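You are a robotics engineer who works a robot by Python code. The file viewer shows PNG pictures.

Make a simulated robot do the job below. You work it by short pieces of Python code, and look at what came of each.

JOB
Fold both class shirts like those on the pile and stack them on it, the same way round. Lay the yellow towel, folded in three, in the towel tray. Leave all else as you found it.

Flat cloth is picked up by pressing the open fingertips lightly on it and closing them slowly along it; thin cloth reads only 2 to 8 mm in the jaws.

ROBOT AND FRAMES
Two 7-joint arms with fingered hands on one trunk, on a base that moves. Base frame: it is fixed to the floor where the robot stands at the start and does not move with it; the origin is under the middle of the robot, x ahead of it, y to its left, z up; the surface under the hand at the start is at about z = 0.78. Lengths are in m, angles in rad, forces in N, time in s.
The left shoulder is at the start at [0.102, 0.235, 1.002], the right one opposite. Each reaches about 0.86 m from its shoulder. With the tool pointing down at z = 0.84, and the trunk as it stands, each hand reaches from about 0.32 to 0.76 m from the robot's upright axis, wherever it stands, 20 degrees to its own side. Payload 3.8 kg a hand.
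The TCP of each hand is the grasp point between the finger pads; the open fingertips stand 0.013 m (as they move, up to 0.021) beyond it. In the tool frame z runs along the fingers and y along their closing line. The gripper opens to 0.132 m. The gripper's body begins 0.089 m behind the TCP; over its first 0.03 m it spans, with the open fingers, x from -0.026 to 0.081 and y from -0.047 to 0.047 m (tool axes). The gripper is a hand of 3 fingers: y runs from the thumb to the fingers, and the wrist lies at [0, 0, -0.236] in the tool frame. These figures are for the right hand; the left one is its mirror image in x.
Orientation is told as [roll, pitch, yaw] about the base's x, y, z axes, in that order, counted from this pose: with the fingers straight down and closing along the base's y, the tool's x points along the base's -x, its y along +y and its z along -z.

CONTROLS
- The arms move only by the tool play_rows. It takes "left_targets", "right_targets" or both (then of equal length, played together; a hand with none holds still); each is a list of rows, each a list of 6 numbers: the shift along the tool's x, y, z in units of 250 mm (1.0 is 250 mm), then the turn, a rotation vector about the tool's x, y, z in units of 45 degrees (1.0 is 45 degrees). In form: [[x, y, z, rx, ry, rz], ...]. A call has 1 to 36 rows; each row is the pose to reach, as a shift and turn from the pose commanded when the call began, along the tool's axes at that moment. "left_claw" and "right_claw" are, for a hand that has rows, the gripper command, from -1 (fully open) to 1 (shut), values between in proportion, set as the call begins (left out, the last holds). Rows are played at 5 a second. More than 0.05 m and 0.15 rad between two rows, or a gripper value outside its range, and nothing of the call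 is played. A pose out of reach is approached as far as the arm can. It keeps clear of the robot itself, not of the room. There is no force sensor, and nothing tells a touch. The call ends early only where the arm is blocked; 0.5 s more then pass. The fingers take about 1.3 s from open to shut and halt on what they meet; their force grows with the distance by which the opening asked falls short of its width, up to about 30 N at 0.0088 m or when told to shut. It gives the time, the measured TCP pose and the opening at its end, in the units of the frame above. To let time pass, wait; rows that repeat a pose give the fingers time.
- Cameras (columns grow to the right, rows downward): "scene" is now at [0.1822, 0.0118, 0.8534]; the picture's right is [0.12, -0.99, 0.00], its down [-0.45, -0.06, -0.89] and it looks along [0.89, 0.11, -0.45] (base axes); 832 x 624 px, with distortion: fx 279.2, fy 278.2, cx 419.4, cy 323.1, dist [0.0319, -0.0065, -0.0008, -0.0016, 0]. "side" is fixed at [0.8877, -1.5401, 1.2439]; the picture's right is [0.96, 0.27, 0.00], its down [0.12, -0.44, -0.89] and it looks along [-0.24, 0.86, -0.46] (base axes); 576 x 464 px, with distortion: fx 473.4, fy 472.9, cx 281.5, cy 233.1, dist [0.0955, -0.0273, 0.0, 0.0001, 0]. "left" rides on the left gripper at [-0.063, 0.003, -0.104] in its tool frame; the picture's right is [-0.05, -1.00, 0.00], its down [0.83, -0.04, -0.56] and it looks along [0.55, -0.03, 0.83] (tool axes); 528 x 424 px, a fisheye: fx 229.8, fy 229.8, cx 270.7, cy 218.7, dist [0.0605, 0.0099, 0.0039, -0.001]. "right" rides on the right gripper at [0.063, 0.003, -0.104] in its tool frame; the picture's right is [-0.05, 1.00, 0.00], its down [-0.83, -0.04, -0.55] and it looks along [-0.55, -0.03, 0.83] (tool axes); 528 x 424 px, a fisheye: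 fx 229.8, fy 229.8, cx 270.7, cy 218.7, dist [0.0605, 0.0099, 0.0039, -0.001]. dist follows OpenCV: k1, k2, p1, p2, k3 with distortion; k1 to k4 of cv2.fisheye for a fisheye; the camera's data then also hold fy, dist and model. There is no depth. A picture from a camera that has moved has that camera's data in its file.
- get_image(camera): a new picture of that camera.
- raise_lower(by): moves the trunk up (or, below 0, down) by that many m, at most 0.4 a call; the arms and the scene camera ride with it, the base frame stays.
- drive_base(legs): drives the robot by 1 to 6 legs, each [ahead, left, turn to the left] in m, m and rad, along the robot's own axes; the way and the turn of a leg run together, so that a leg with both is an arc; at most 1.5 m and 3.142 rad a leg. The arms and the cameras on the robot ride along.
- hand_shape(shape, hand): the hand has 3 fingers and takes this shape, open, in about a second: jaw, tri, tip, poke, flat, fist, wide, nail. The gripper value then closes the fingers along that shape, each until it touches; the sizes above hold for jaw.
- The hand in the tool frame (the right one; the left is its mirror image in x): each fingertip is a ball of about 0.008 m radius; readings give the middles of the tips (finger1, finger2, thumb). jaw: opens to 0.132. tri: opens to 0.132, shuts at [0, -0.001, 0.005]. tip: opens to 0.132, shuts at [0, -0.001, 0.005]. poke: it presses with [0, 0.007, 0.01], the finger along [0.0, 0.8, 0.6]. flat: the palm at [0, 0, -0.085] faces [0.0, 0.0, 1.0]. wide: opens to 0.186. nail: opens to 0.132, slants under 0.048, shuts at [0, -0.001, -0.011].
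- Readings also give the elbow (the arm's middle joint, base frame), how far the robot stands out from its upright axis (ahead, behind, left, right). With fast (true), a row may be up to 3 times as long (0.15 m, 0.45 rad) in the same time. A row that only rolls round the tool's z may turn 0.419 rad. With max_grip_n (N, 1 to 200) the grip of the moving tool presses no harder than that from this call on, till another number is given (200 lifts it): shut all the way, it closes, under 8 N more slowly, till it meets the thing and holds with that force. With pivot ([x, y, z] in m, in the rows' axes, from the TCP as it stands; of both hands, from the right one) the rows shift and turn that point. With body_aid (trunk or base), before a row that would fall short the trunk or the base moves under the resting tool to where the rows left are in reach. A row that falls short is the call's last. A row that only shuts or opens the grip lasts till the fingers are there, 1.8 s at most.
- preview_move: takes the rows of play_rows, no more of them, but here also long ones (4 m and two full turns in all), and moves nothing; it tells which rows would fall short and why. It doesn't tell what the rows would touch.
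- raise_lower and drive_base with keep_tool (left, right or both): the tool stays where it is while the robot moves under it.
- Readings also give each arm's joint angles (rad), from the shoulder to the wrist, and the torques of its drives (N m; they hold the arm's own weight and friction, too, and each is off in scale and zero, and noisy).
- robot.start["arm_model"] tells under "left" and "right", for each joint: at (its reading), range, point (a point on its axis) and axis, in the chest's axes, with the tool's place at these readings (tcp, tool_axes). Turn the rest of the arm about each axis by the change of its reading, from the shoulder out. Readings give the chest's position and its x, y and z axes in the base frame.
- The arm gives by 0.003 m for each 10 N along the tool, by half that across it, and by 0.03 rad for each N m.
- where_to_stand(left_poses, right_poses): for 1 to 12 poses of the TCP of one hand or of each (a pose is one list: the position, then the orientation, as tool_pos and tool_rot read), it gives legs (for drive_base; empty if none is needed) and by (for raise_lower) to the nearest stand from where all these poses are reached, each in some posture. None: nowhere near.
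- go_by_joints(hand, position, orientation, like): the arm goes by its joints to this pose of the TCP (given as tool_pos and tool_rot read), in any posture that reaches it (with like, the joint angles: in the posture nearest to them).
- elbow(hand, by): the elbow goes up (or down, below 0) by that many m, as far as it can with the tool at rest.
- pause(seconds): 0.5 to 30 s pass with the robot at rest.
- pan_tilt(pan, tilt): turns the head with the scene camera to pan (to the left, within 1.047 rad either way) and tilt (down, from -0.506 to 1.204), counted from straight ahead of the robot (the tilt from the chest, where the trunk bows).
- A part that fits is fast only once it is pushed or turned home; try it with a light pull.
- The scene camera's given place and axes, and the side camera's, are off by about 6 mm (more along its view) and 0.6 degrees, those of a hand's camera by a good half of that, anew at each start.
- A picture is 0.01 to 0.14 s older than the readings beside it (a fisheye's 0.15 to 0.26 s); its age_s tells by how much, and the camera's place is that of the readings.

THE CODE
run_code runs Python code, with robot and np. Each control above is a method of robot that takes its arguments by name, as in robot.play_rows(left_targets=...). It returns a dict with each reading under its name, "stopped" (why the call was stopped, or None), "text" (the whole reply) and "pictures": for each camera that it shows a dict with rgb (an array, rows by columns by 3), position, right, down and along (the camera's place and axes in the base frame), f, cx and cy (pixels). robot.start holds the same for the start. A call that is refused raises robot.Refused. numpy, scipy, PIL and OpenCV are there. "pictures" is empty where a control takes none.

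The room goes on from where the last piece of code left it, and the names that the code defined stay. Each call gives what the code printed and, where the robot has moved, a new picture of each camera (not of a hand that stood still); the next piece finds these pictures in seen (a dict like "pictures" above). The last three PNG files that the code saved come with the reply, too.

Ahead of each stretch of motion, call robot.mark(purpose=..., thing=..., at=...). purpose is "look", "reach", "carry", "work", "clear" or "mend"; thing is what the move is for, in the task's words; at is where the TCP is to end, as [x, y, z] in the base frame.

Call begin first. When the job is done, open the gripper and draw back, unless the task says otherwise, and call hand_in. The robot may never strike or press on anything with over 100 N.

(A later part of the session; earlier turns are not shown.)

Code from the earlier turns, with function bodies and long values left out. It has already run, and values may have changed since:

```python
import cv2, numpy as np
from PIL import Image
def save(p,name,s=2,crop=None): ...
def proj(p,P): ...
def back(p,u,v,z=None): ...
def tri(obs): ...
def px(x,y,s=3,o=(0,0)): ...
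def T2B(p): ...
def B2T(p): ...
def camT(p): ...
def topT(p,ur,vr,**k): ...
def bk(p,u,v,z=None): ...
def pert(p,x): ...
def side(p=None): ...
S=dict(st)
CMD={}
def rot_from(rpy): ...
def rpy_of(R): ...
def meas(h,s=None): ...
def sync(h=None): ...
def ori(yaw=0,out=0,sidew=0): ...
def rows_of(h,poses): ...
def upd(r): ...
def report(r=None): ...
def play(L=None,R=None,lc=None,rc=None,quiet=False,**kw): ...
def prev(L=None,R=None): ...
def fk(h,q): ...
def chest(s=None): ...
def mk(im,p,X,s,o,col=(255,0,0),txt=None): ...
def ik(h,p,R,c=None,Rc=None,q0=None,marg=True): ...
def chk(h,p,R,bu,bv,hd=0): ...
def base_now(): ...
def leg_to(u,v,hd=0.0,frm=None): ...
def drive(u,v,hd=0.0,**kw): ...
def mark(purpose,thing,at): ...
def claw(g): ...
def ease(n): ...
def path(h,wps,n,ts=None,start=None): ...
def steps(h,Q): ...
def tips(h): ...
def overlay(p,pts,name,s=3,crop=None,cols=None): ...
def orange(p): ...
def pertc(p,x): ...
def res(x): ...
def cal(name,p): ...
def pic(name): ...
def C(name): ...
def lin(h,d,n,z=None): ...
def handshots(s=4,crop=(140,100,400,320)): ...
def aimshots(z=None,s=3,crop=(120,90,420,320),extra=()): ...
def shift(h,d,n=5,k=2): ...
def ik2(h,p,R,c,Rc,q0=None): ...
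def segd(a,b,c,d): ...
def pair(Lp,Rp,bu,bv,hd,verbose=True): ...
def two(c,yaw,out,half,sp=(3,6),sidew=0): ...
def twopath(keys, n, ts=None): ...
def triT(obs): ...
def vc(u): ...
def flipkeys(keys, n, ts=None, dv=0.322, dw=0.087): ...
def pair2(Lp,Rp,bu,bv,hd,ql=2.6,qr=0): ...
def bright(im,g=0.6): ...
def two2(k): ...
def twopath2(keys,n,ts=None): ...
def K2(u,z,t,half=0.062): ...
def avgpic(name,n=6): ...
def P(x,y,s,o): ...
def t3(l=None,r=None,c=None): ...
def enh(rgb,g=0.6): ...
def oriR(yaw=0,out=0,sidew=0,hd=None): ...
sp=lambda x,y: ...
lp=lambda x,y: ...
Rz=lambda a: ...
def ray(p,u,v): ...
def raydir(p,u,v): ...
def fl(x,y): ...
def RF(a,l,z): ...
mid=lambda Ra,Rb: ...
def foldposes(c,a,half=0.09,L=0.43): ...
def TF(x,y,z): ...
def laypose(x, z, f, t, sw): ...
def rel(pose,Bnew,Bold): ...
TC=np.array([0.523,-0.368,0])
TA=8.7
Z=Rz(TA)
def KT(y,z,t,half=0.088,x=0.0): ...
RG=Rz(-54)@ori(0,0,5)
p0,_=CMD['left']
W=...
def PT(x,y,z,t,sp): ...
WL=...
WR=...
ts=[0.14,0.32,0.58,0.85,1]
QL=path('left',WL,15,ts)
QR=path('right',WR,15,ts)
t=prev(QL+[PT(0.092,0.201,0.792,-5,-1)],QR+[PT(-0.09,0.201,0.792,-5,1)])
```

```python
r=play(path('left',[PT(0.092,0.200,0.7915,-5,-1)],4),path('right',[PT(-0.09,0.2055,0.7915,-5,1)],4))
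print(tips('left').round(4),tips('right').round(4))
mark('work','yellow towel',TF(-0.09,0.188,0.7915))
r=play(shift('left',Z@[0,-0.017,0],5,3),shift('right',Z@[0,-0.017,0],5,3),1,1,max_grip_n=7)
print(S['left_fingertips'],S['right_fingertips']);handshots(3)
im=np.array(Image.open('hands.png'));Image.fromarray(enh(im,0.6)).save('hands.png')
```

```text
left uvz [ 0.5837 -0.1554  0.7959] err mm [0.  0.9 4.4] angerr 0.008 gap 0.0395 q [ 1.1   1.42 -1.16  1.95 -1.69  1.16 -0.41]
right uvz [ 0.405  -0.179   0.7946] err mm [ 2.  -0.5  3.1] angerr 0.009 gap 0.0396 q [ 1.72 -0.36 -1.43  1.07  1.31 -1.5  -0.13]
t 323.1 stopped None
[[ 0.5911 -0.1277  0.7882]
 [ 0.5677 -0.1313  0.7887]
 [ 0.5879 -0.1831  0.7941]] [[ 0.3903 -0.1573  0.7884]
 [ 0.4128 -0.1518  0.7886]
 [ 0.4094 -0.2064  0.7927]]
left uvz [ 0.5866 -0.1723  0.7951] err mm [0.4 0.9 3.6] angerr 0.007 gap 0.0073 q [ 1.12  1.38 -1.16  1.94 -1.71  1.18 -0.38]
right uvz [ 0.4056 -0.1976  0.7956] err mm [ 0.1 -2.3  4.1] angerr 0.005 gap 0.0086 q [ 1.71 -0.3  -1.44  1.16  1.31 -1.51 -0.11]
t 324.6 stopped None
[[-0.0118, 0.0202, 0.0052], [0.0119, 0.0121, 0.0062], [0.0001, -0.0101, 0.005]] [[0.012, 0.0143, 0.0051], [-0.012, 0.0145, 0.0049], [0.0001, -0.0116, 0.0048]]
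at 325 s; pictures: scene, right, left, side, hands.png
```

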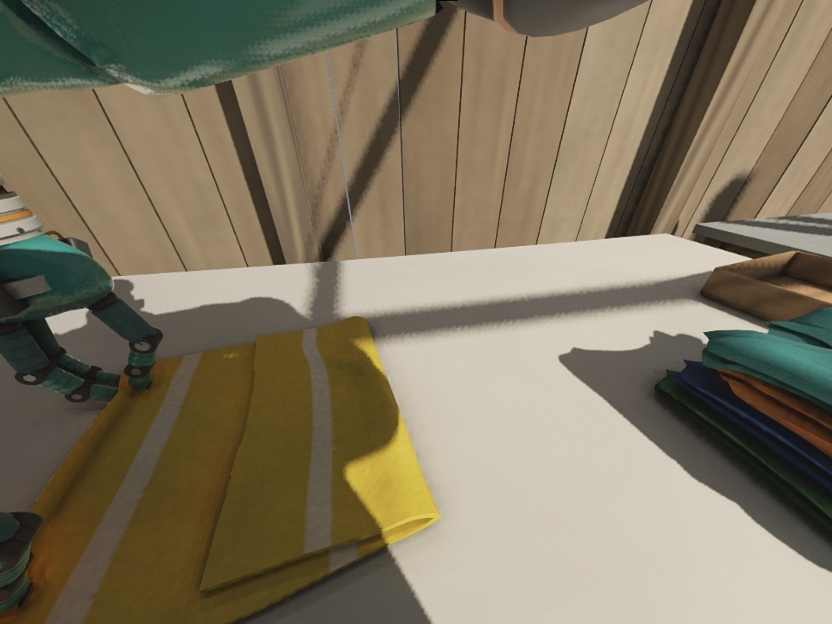

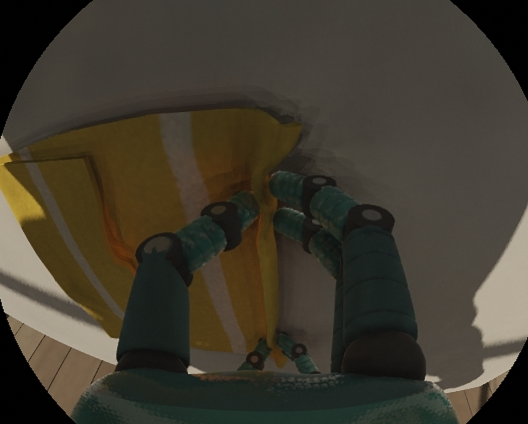

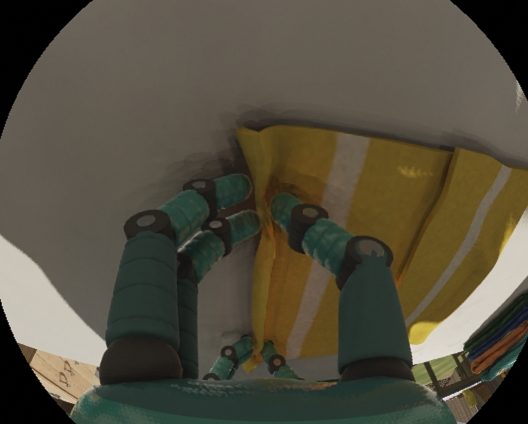

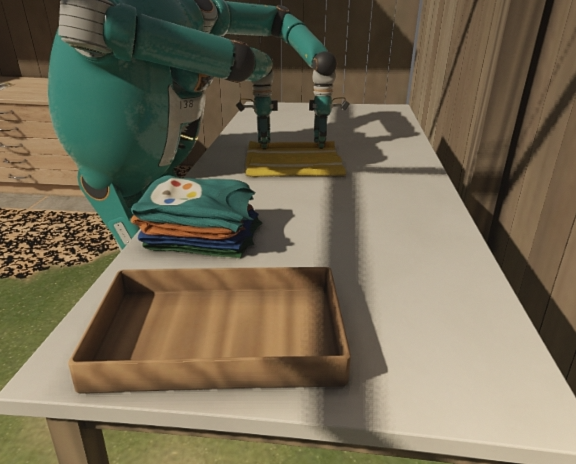

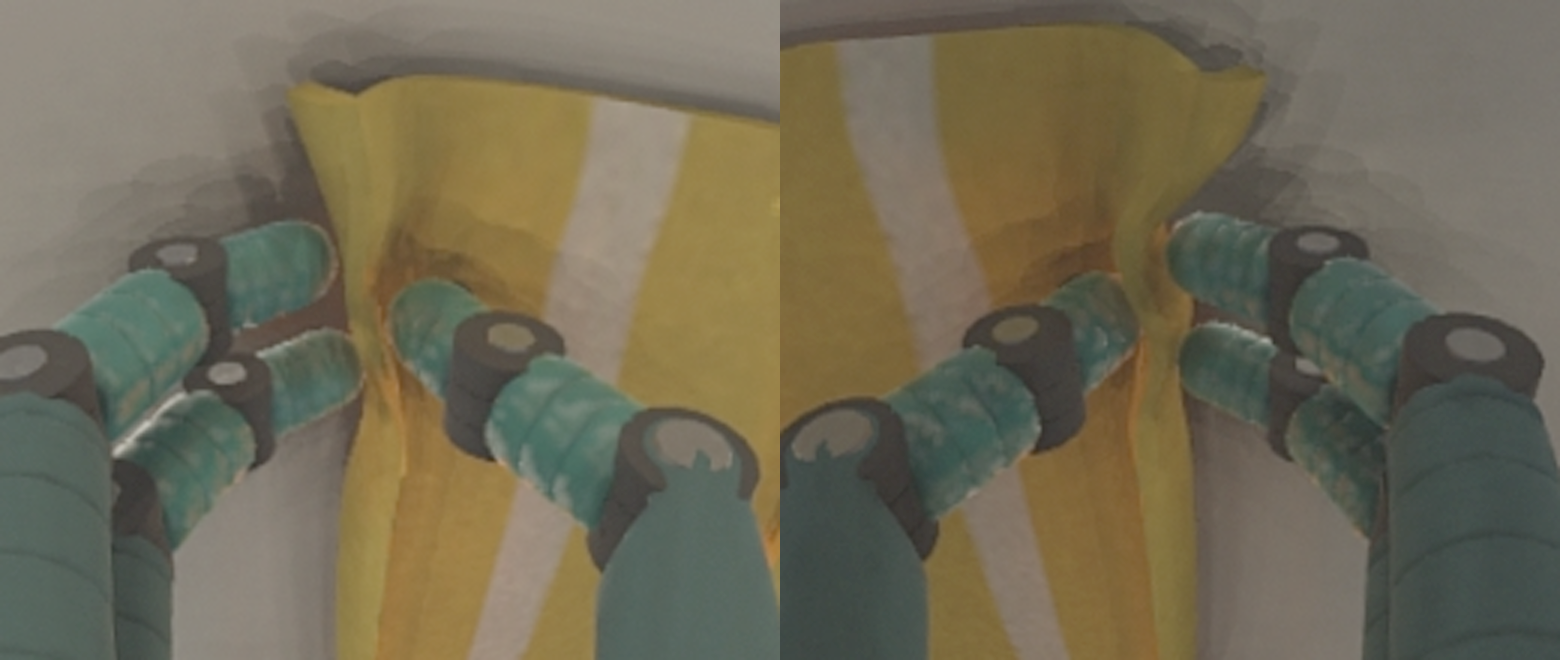

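```python
AR=[(0.183,0.799,-5),(0.174,0.835,-1),(0.137,0.877,4),(0.082,0.895,10),(0.024,0.872,17),(-0.008,0.838,21),(-0.019,0.818,23)]
ts=[0.07,0.17,0.34,0.52,0.72,0.89,1]
QL=path('left',[PT(0.092,y,z,t,-1) for y,z,t in AR],17,ts);QR=path('right',[PT(-0.09,y+0.002*(y>0.1),z,t,1) for y,z,t in AR],17,ts)
t=prev(QL,QR);print(steps('left',QL),t[:100])
if t.startswith('every'):
    mark('work','yellow towel',QR[-1][0])
    r=play(QL,QR,1,1,max_grip_n=20)
    handshots(3,(110,60,420,330))
    im=np.array(Image.open('hands.png'));Image.fromarray(enh(im,0.7)).save('hands.png')
    pl=pic('left');pr=pic('right')
    a=topT(pl,(0.34,0.72),(-0.50,-0.22),res=0.0005,z=0.793,grid=0.02);b=topT(pr,(0.34,0.72),(-0.50,-0.22),res=0.0005,z=0.793,grid=0.02)
    Image.fromarray(enh(np.hstack([a,b]),0.7)).save('a.png')
```

```text
(np.float64(0.026), 0.047) every row is in reach
left fingertips at the last pose, as now bent (base frame): [[0.675, -0.249, 0
left uvz [ 0.6175 -0.3731  0.8201] err mm [ 0.6 -0.2  2.1] angerr 0.006 gap 0.0001 q [ 1.58  0.53 -1.38  1.28 -1.74  1.77 -0.13]
right uvz [ 0.438  -0.4016  0.8212] err mm [ 1.1 -1.2  3.2] angerr 0.005 gap 0.0 q [ 1.32  0.63 -1.24  2.01  1.29 -1.22 -0.34]
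t 328.8 stopped None
at 329 s; pictures: scene, right, left, side, hands.png, a.png
```

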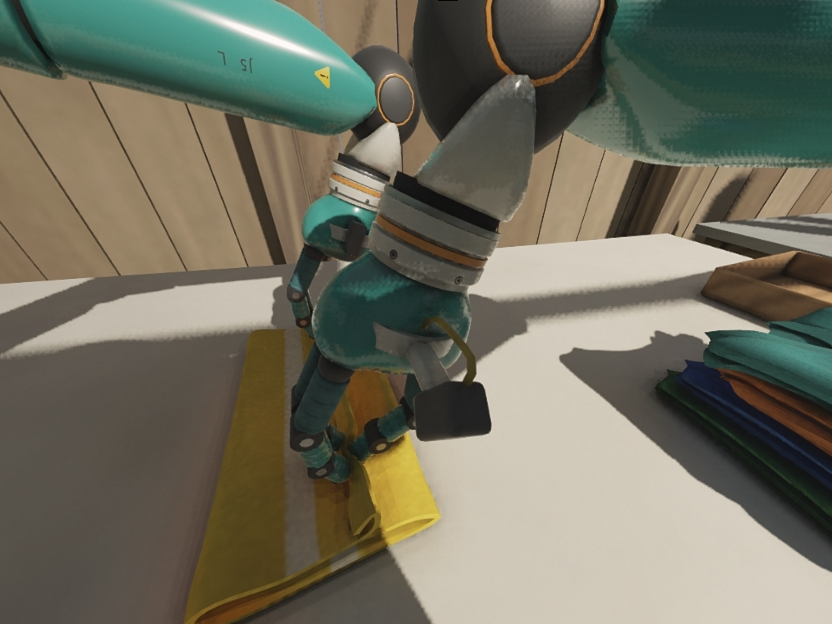

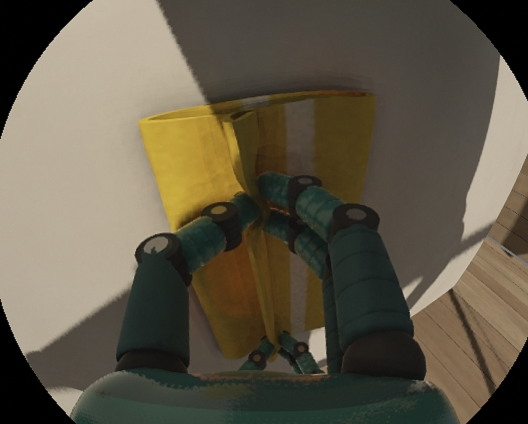

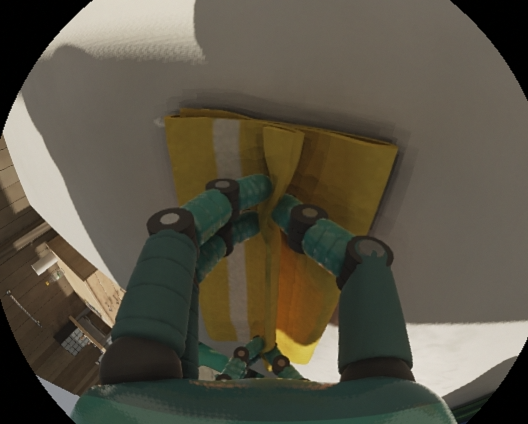

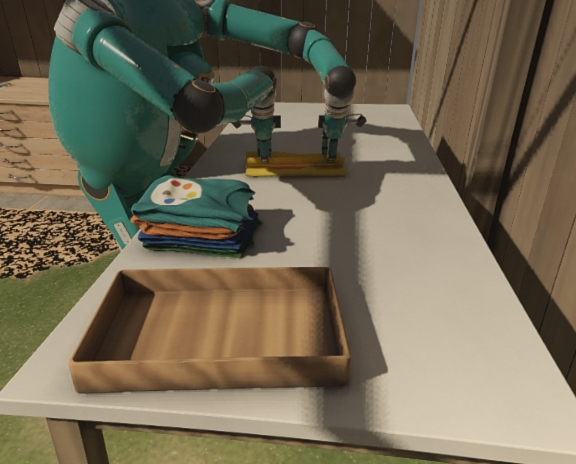

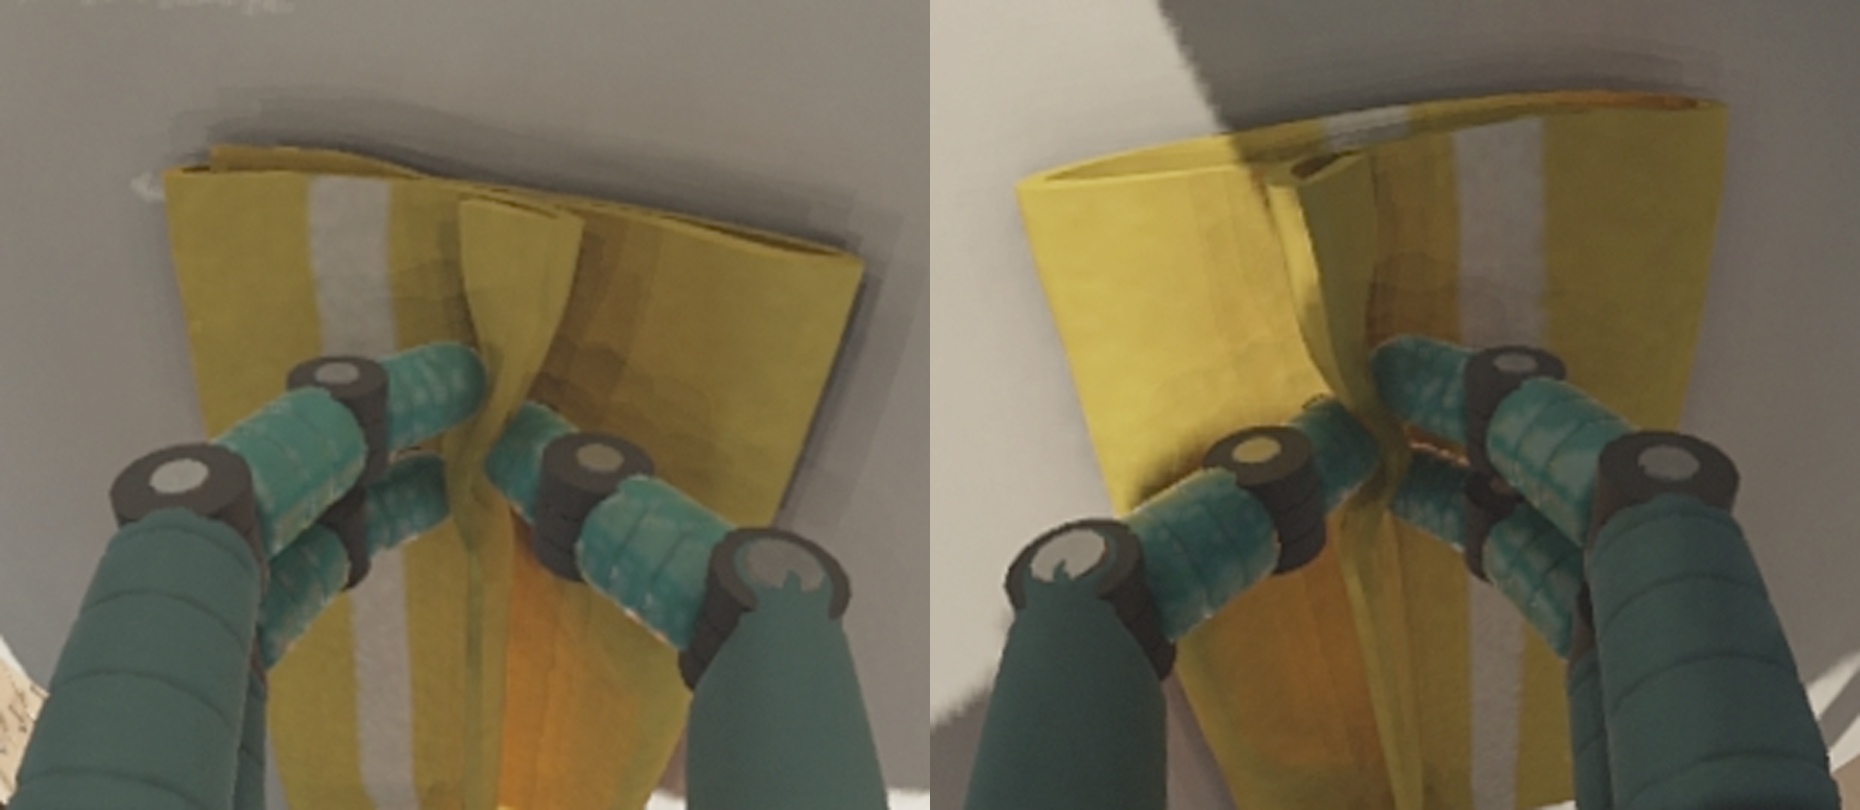

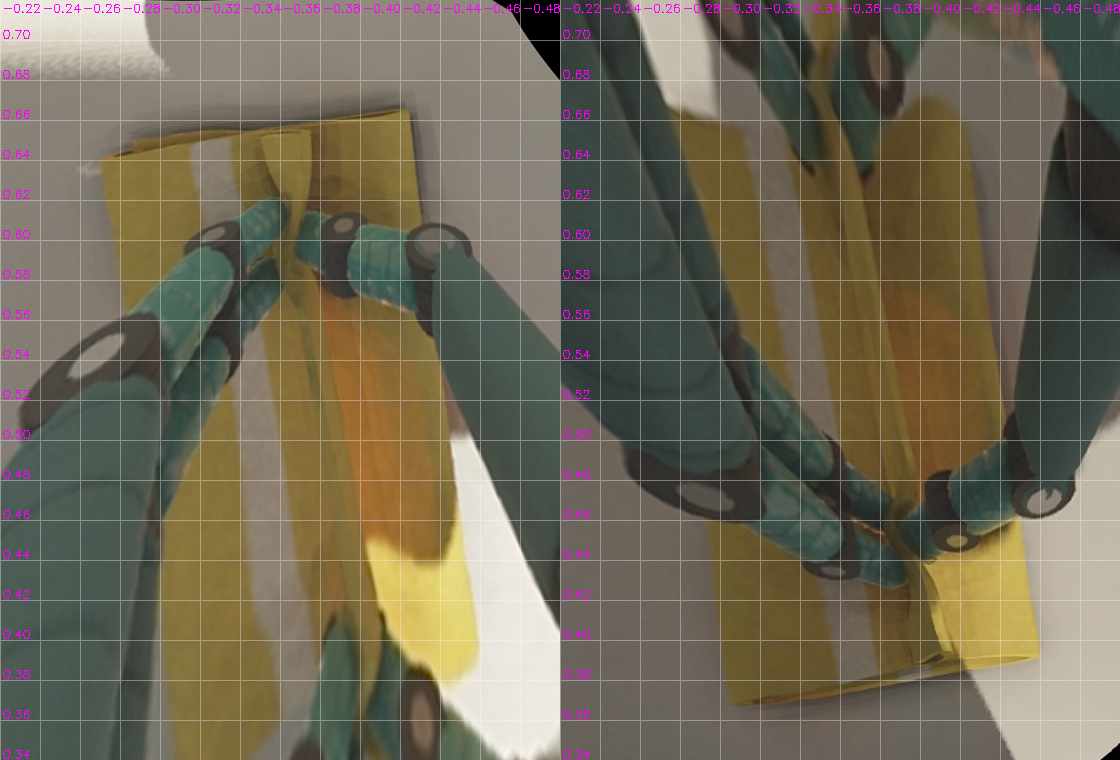

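```python
WL=[PT(0.092,-0.028,0.823,23,-1),PT(0.092,-0.052,0.834,20,-1),PT(0.087,-0.066,0.856,16,-1),PT(0.082,-0.056,0.852,14,-1)]
WR=[PT(-0.09,-0.031,0.823,23,1),PT(-0.09,-0.054,0.834,20,1),PT(-0.085,-0.066,0.856,16,1),PT(-0.08,-0.056,0.852,14,1)]
ts=[0.22,0.55,0.85,1]
QL=path('left',WL,9,ts);QR=path('right',WR,9,ts)
t=prev(QL,QR);print(steps('left',QL),t[:100])
if t.startswith('every'):
    mark('clear','yellow towel',QR[-1][0])
    r=play(QL,QR,claw(0.042),claw(0.042))
    aimshots(0.79)
    pl=pic('left');pr=pic('right')
    a=topT(pl,(0.34,0.72),(-0.50,-0.22),res=0.0005,z=0.793,grid=0.02);b=topT(pr,(0.34,0.72),(-0.50,-0.22),res=0.0005,z=0.793,grid=0.02)
    Image.fromarray(enh(np.hstack([a,b]),0.7)).save('a.png')
    pc=pic('scene');save(enh(pc['rgb'],0.8),'b.png',4,(170,420,470,624))
```

```text
(np.float64(0.0157), 0.033) every row is in reach
left fingertips at the last pose, as now bent (base frame): [[0.68, -0.296, 0.
left uvz [ 0.6123 -0.4105  0.8528] err mm [-0.2  0.5  0.8] angerr 0.006 gap 0.0421 q [ 1.6   0.56 -1.29  1.38 -1.71  1.72 -0.07]
right uvz [ 0.4523 -0.4373  0.8522] err mm [-0.1 -1.8  0.2] angerr 0.003 gap 0.0421 q [ 1.44  0.67 -1.23  2.02  1.36 -1.37 -0.3 ]
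t 331.1 stopped None
at 331 s; pictures: scene, right, left, side, hands.png, a.png, b.png
```

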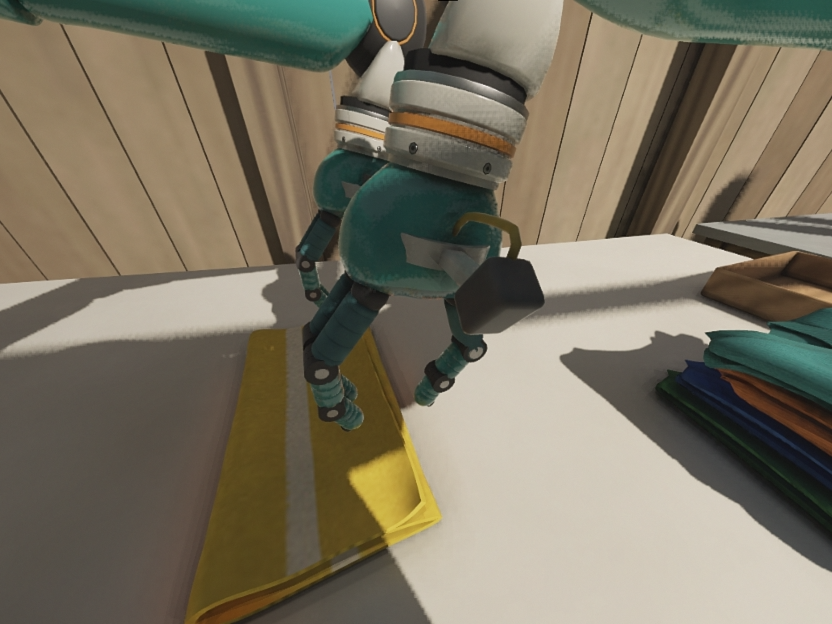

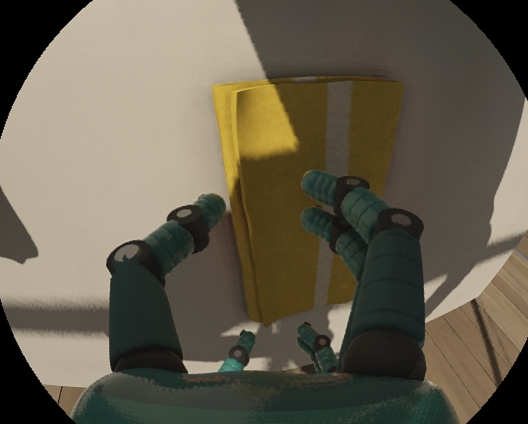

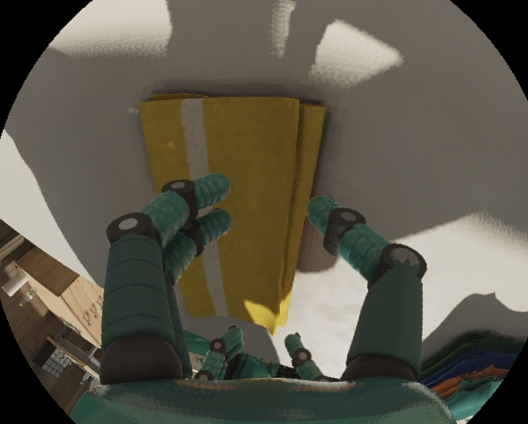

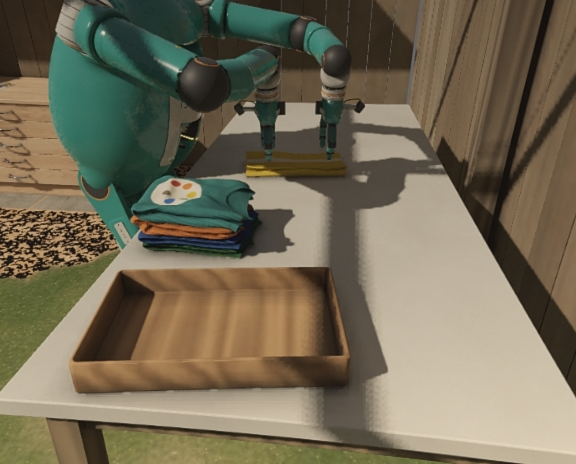

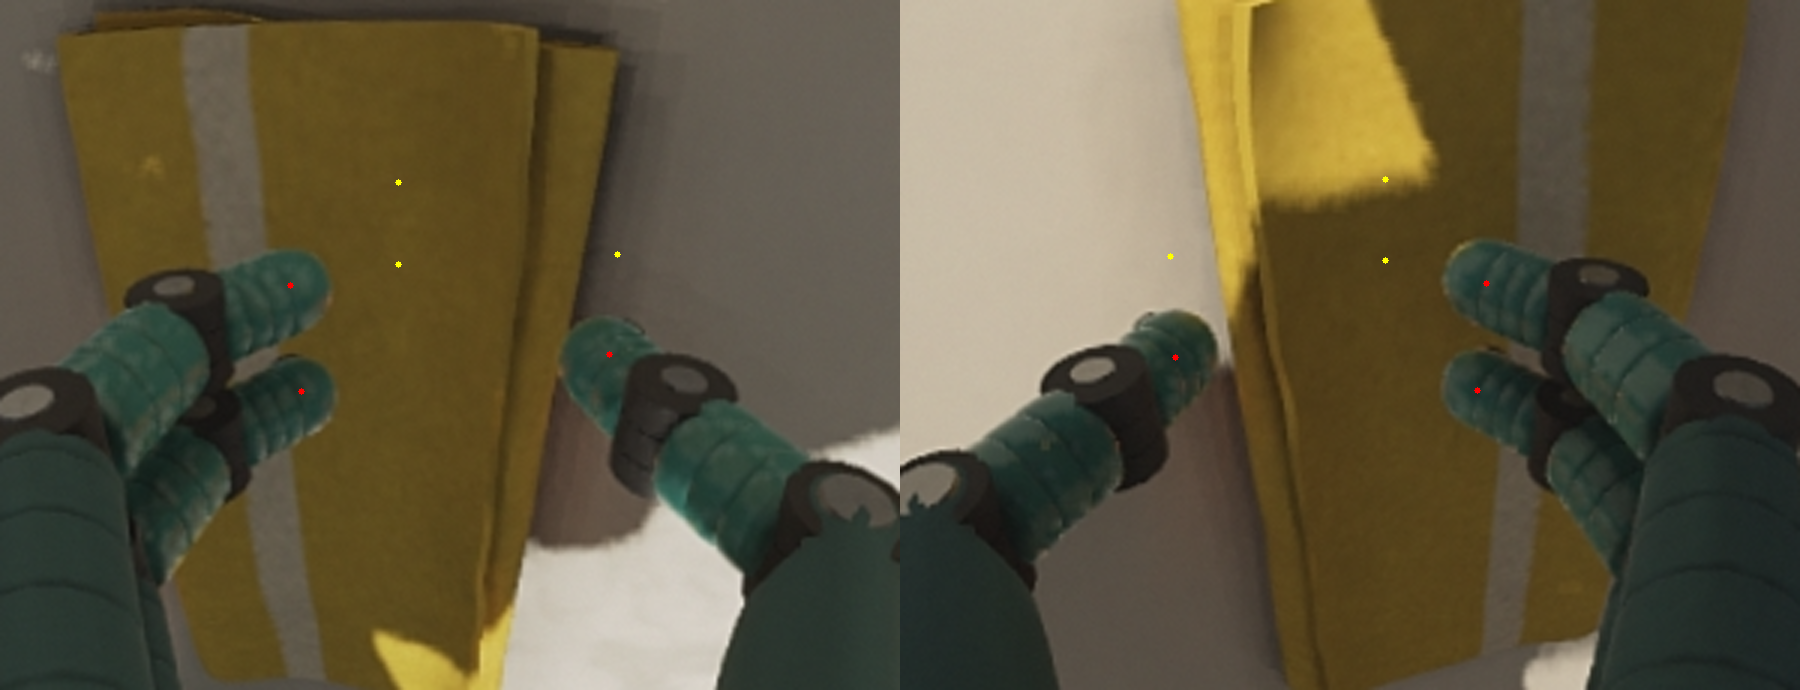

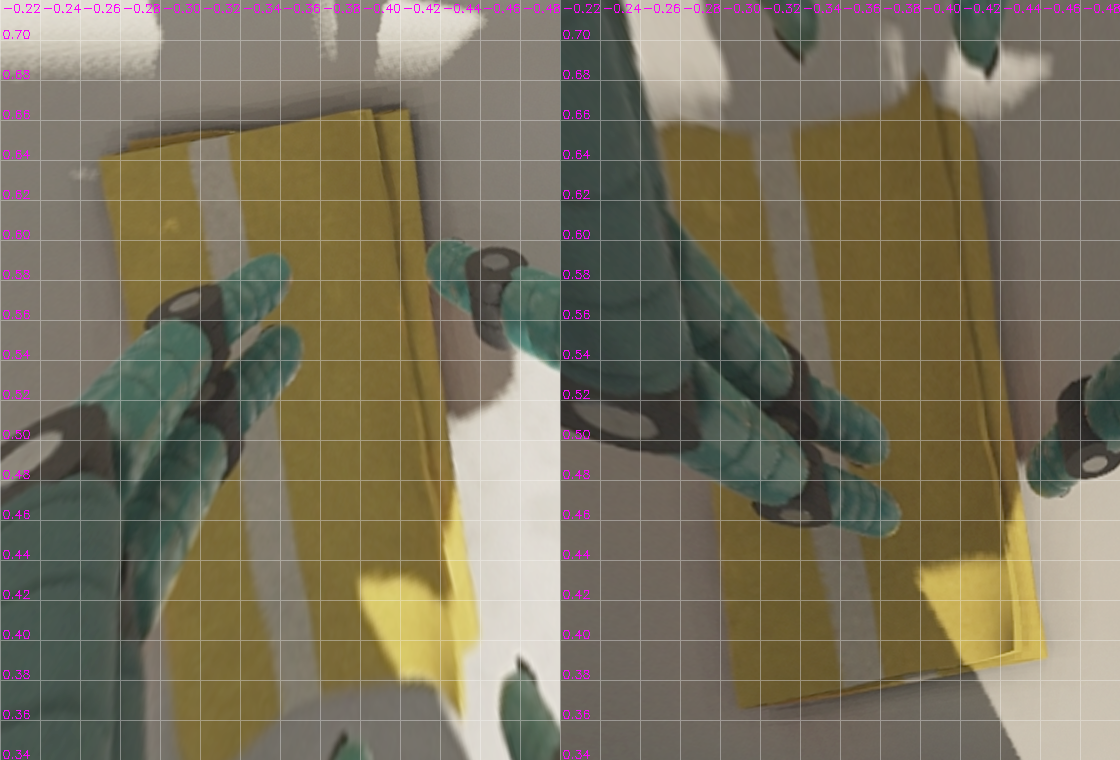

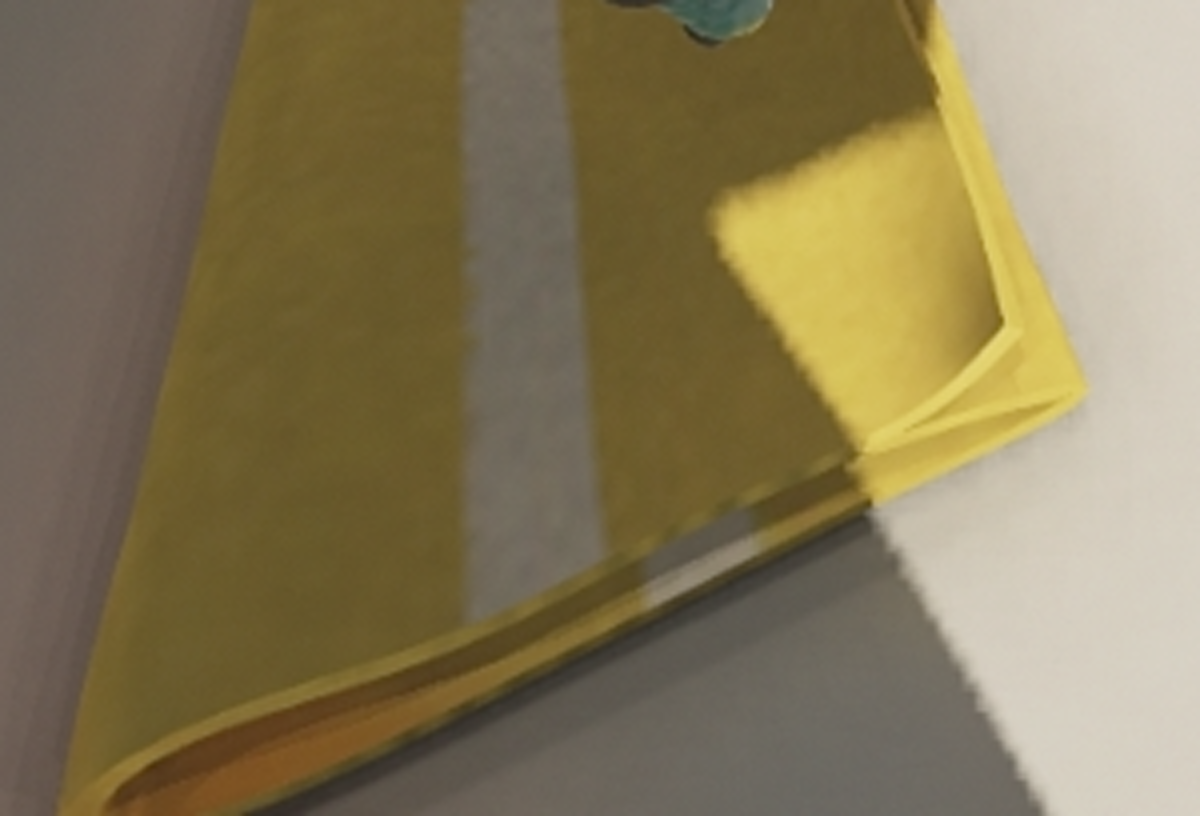

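```python
mark('reach','yellow towel',TF(-0.08,-0.051,0.796))
r=play(path('left',[PT(0.082,-0.053,0.7965,12,-1)],5),path('right',[PT(-0.08,-0.051,0.7965,12,1)],5))
print(tips('left').round(4),tips('right').round(4))
mark('carry','yellow towel',TF(-0.08,-0.038,0.798))
fs=[0.33,0.67,1,1,1]
QL=[PT(0.082,-0.053+0.013*f,0.7965+0.001*f,12+5*f,-1) for f in fs];QR=[PT(-0.08,-0.051+0.013*f,0.7965+0.001*f,12+5*f,1) for f in fs]
r=play(QL,QR,1,1,max_grip_n=7.5)
print(S['left_fingertips'],S['right_fingertips']);handshots(3)
im=np.array(Image.open('hands.png'));Image.fromarray(enh(im,0.7)).save('hands.png')
pc=pic('scene');save(enh(pc['rgb'],0.8),'b.png',4,(170,400,470,624))
```

```text
left uvz [ 0.6124 -0.4084  0.8007] err mm [ 0.4 -0.4  4.2] angerr 0.005 gap 0.0412 q [ 1.52  0.55 -1.33  1.34 -1.77  1.61 -0.09]
right uvz [ 0.4527 -0.4337  0.8009] err mm [ 1.  -3.2  4.4] angerr 0.003 gap 0.0422 q [ 1.38  0.6  -1.31  1.95  1.25 -1.33 -0.32]
t 332.5 stopped None
[[ 0.6193 -0.3769  0.8014]
 [ 0.5961 -0.3807  0.8014]
 [ 0.6171 -0.4361  0.7906]] [[ 0.4367 -0.4061  0.8019]
 [ 0.4598 -0.4033  0.8024]
 [ 0.4567 -0.4607  0.7906]]
left uvz [ 0.6112 -0.3947  0.7999] err mm [1.1 0.5 2.4] angerr 0.007 gap 0.0156 q [ 1.54  0.53 -1.36  1.32 -1.77  1.67 -0.09]
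right uvz [ 0.4522 -0.4169  0.7992] err mm [2.5 0.8 1.7] angerr 0.005 gap 0.0068 q [ 1.35  0.61 -1.28  1.94  1.26 -1.27 -0.35]
t 334.0 stopped None
[[-0.0123, 0.0169, 0.0058], [0.0119, 0.0151, 0.0059], [-0.0007, -0.0177, 0.0033]] [[0.0126, 0.0155, 0.0064], [-0.0119, 0.0134, 0.0071], [-0.0002, -0.015, 0.0056]]
at 335 s; pictures: scene, right, left, side, hands.png, b.png
```

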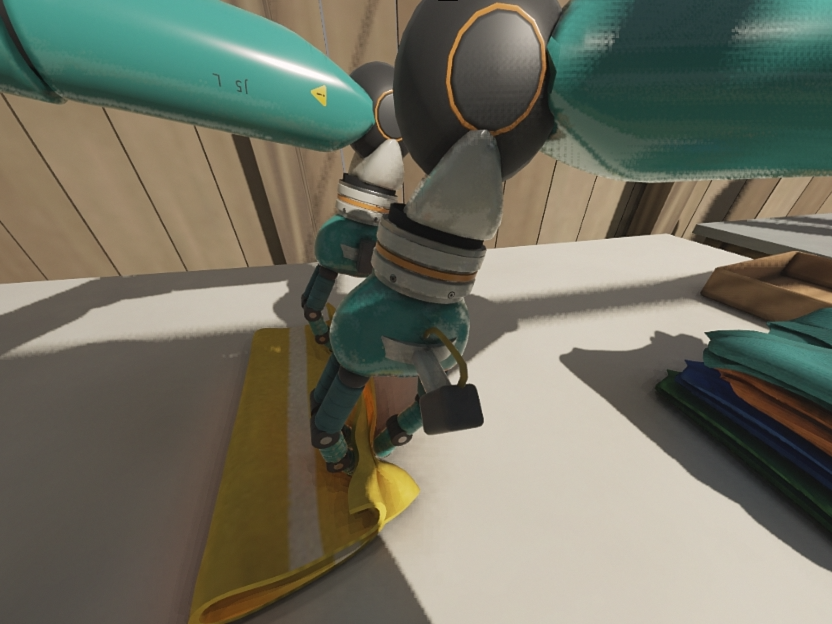

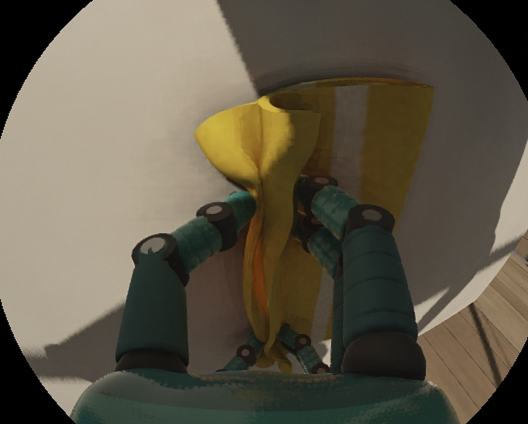

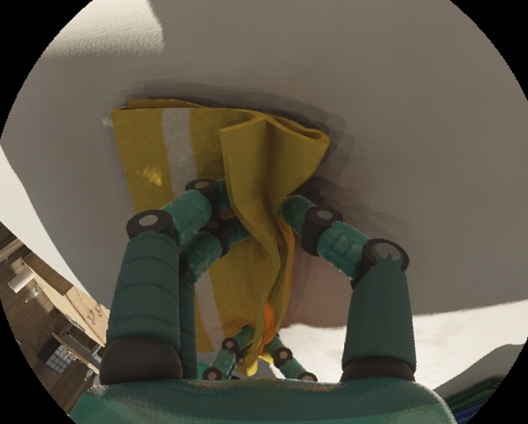

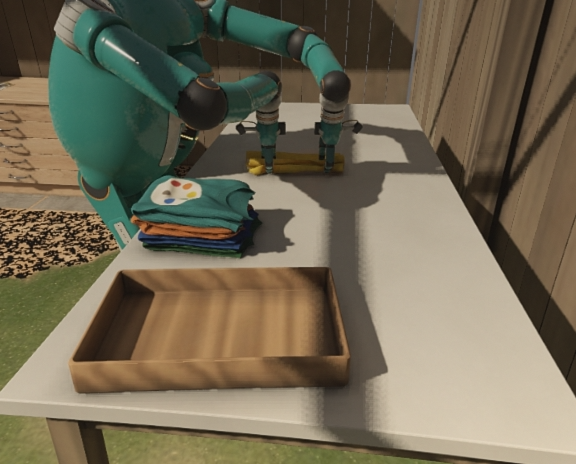

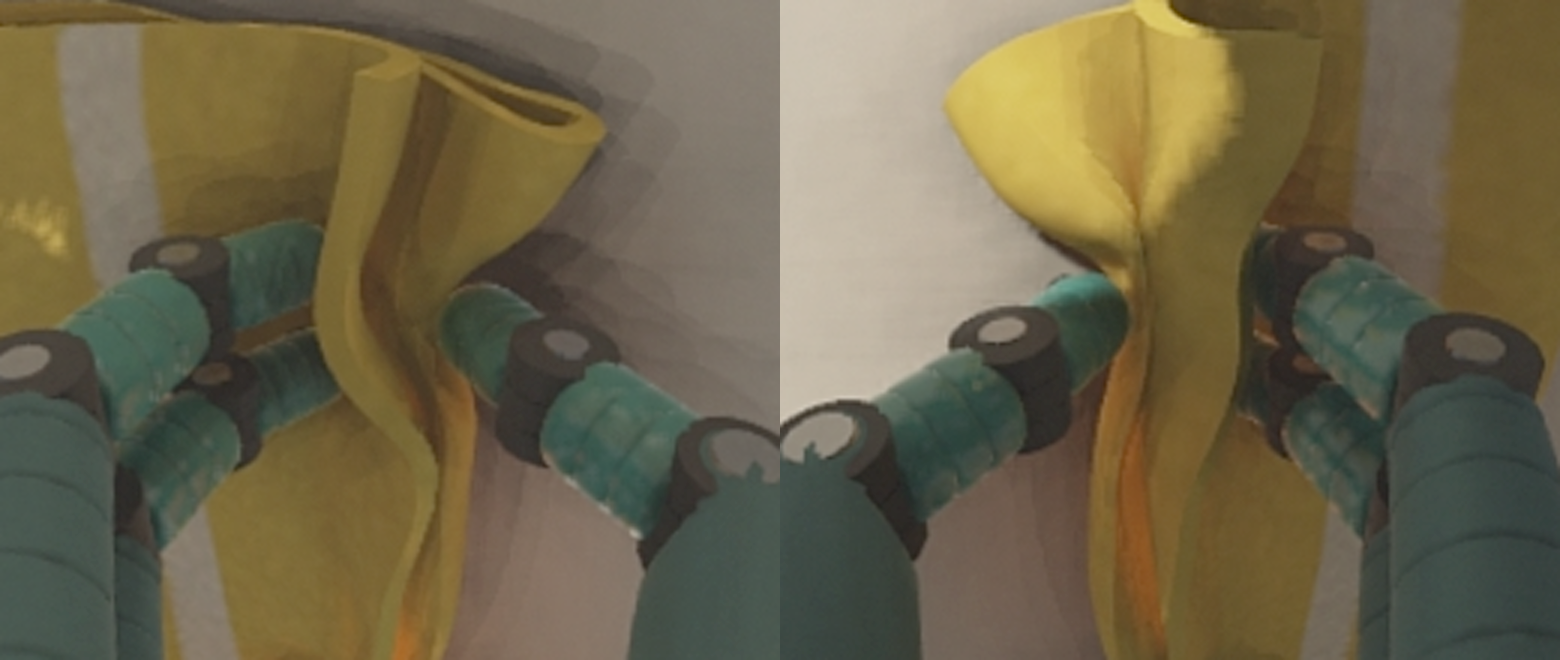

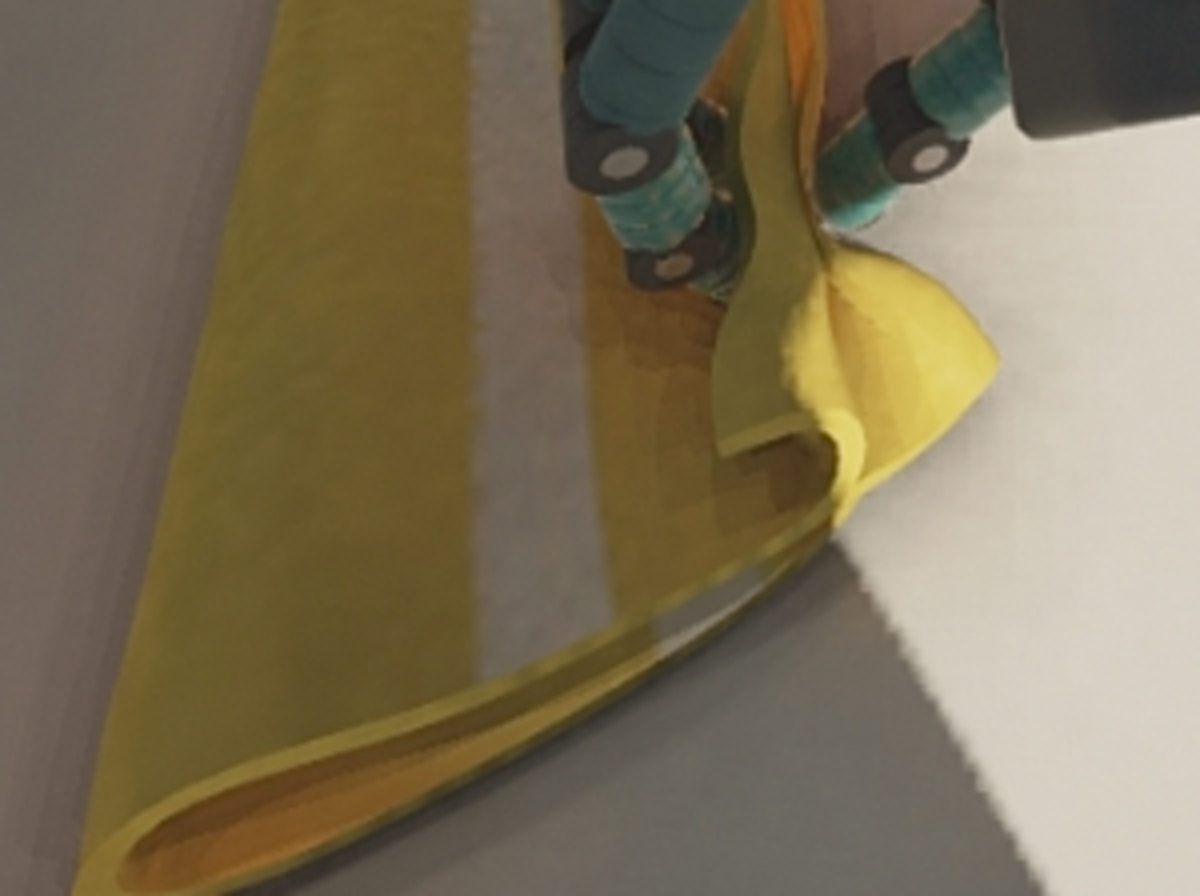

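```python
AR=[(-0.039,0.80,17),(-0.038,0.803,17),(-0.034,0.825,17),(-0.022,0.855,16)]
ts=[0.1,0.25,0.6,1]
QL=path('left',[PT(0.082,y-0.001,z,t,-1) for y,z,t in AR],7,ts);QR=path('right',[PT(-0.08,y+0.001,z,t,1) for y,z,t in AR],7,ts)
mark('carry','yellow towel',[0.39,-1.10,0.83])
r=play(QL,QR,1,1,max_grip_n=22)
print(S['left_fingertips'],S['right_fingertips']);handshots(3,(110,60,420,330))
im=np.array(Image.open('hands.png'));Image.fromarray(enh(im,0.7)).save('hands.png')
pc=pic('scene');save(enh(pc['rgb'],0.8),'b.png',4,(170,360,470,624))
```

```text
left uvz [ 0.6077 -0.3786  0.8571] err mm [ 0.2 -0.3  2.1] angerr 0.005 gap 0.0133 q [ 1.59  0.64 -1.3   1.47 -1.7   1.75 -0.05]
right uvz [ 0.4477 -0.4019  0.8549] err mm [ 0.6 -1.  -0.1] angerr 0.003 gap 0.0035 q [ 1.46  0.59 -1.23  2.    1.36 -1.35 -0.26]
t 336.7 stopped None
[[-0.0118, 0.0141, 0.0052], [0.0116, 0.0105, 0.004], [0.0004, -0.0113, 0.0027]] [[0.0124, 0.012, 0.0066], [-0.0121, 0.0112, 0.0066], [0.0, -0.0087, 0.0028]]
at 337 s; pictures: scene, right, left, side, hands.png, b.png
```

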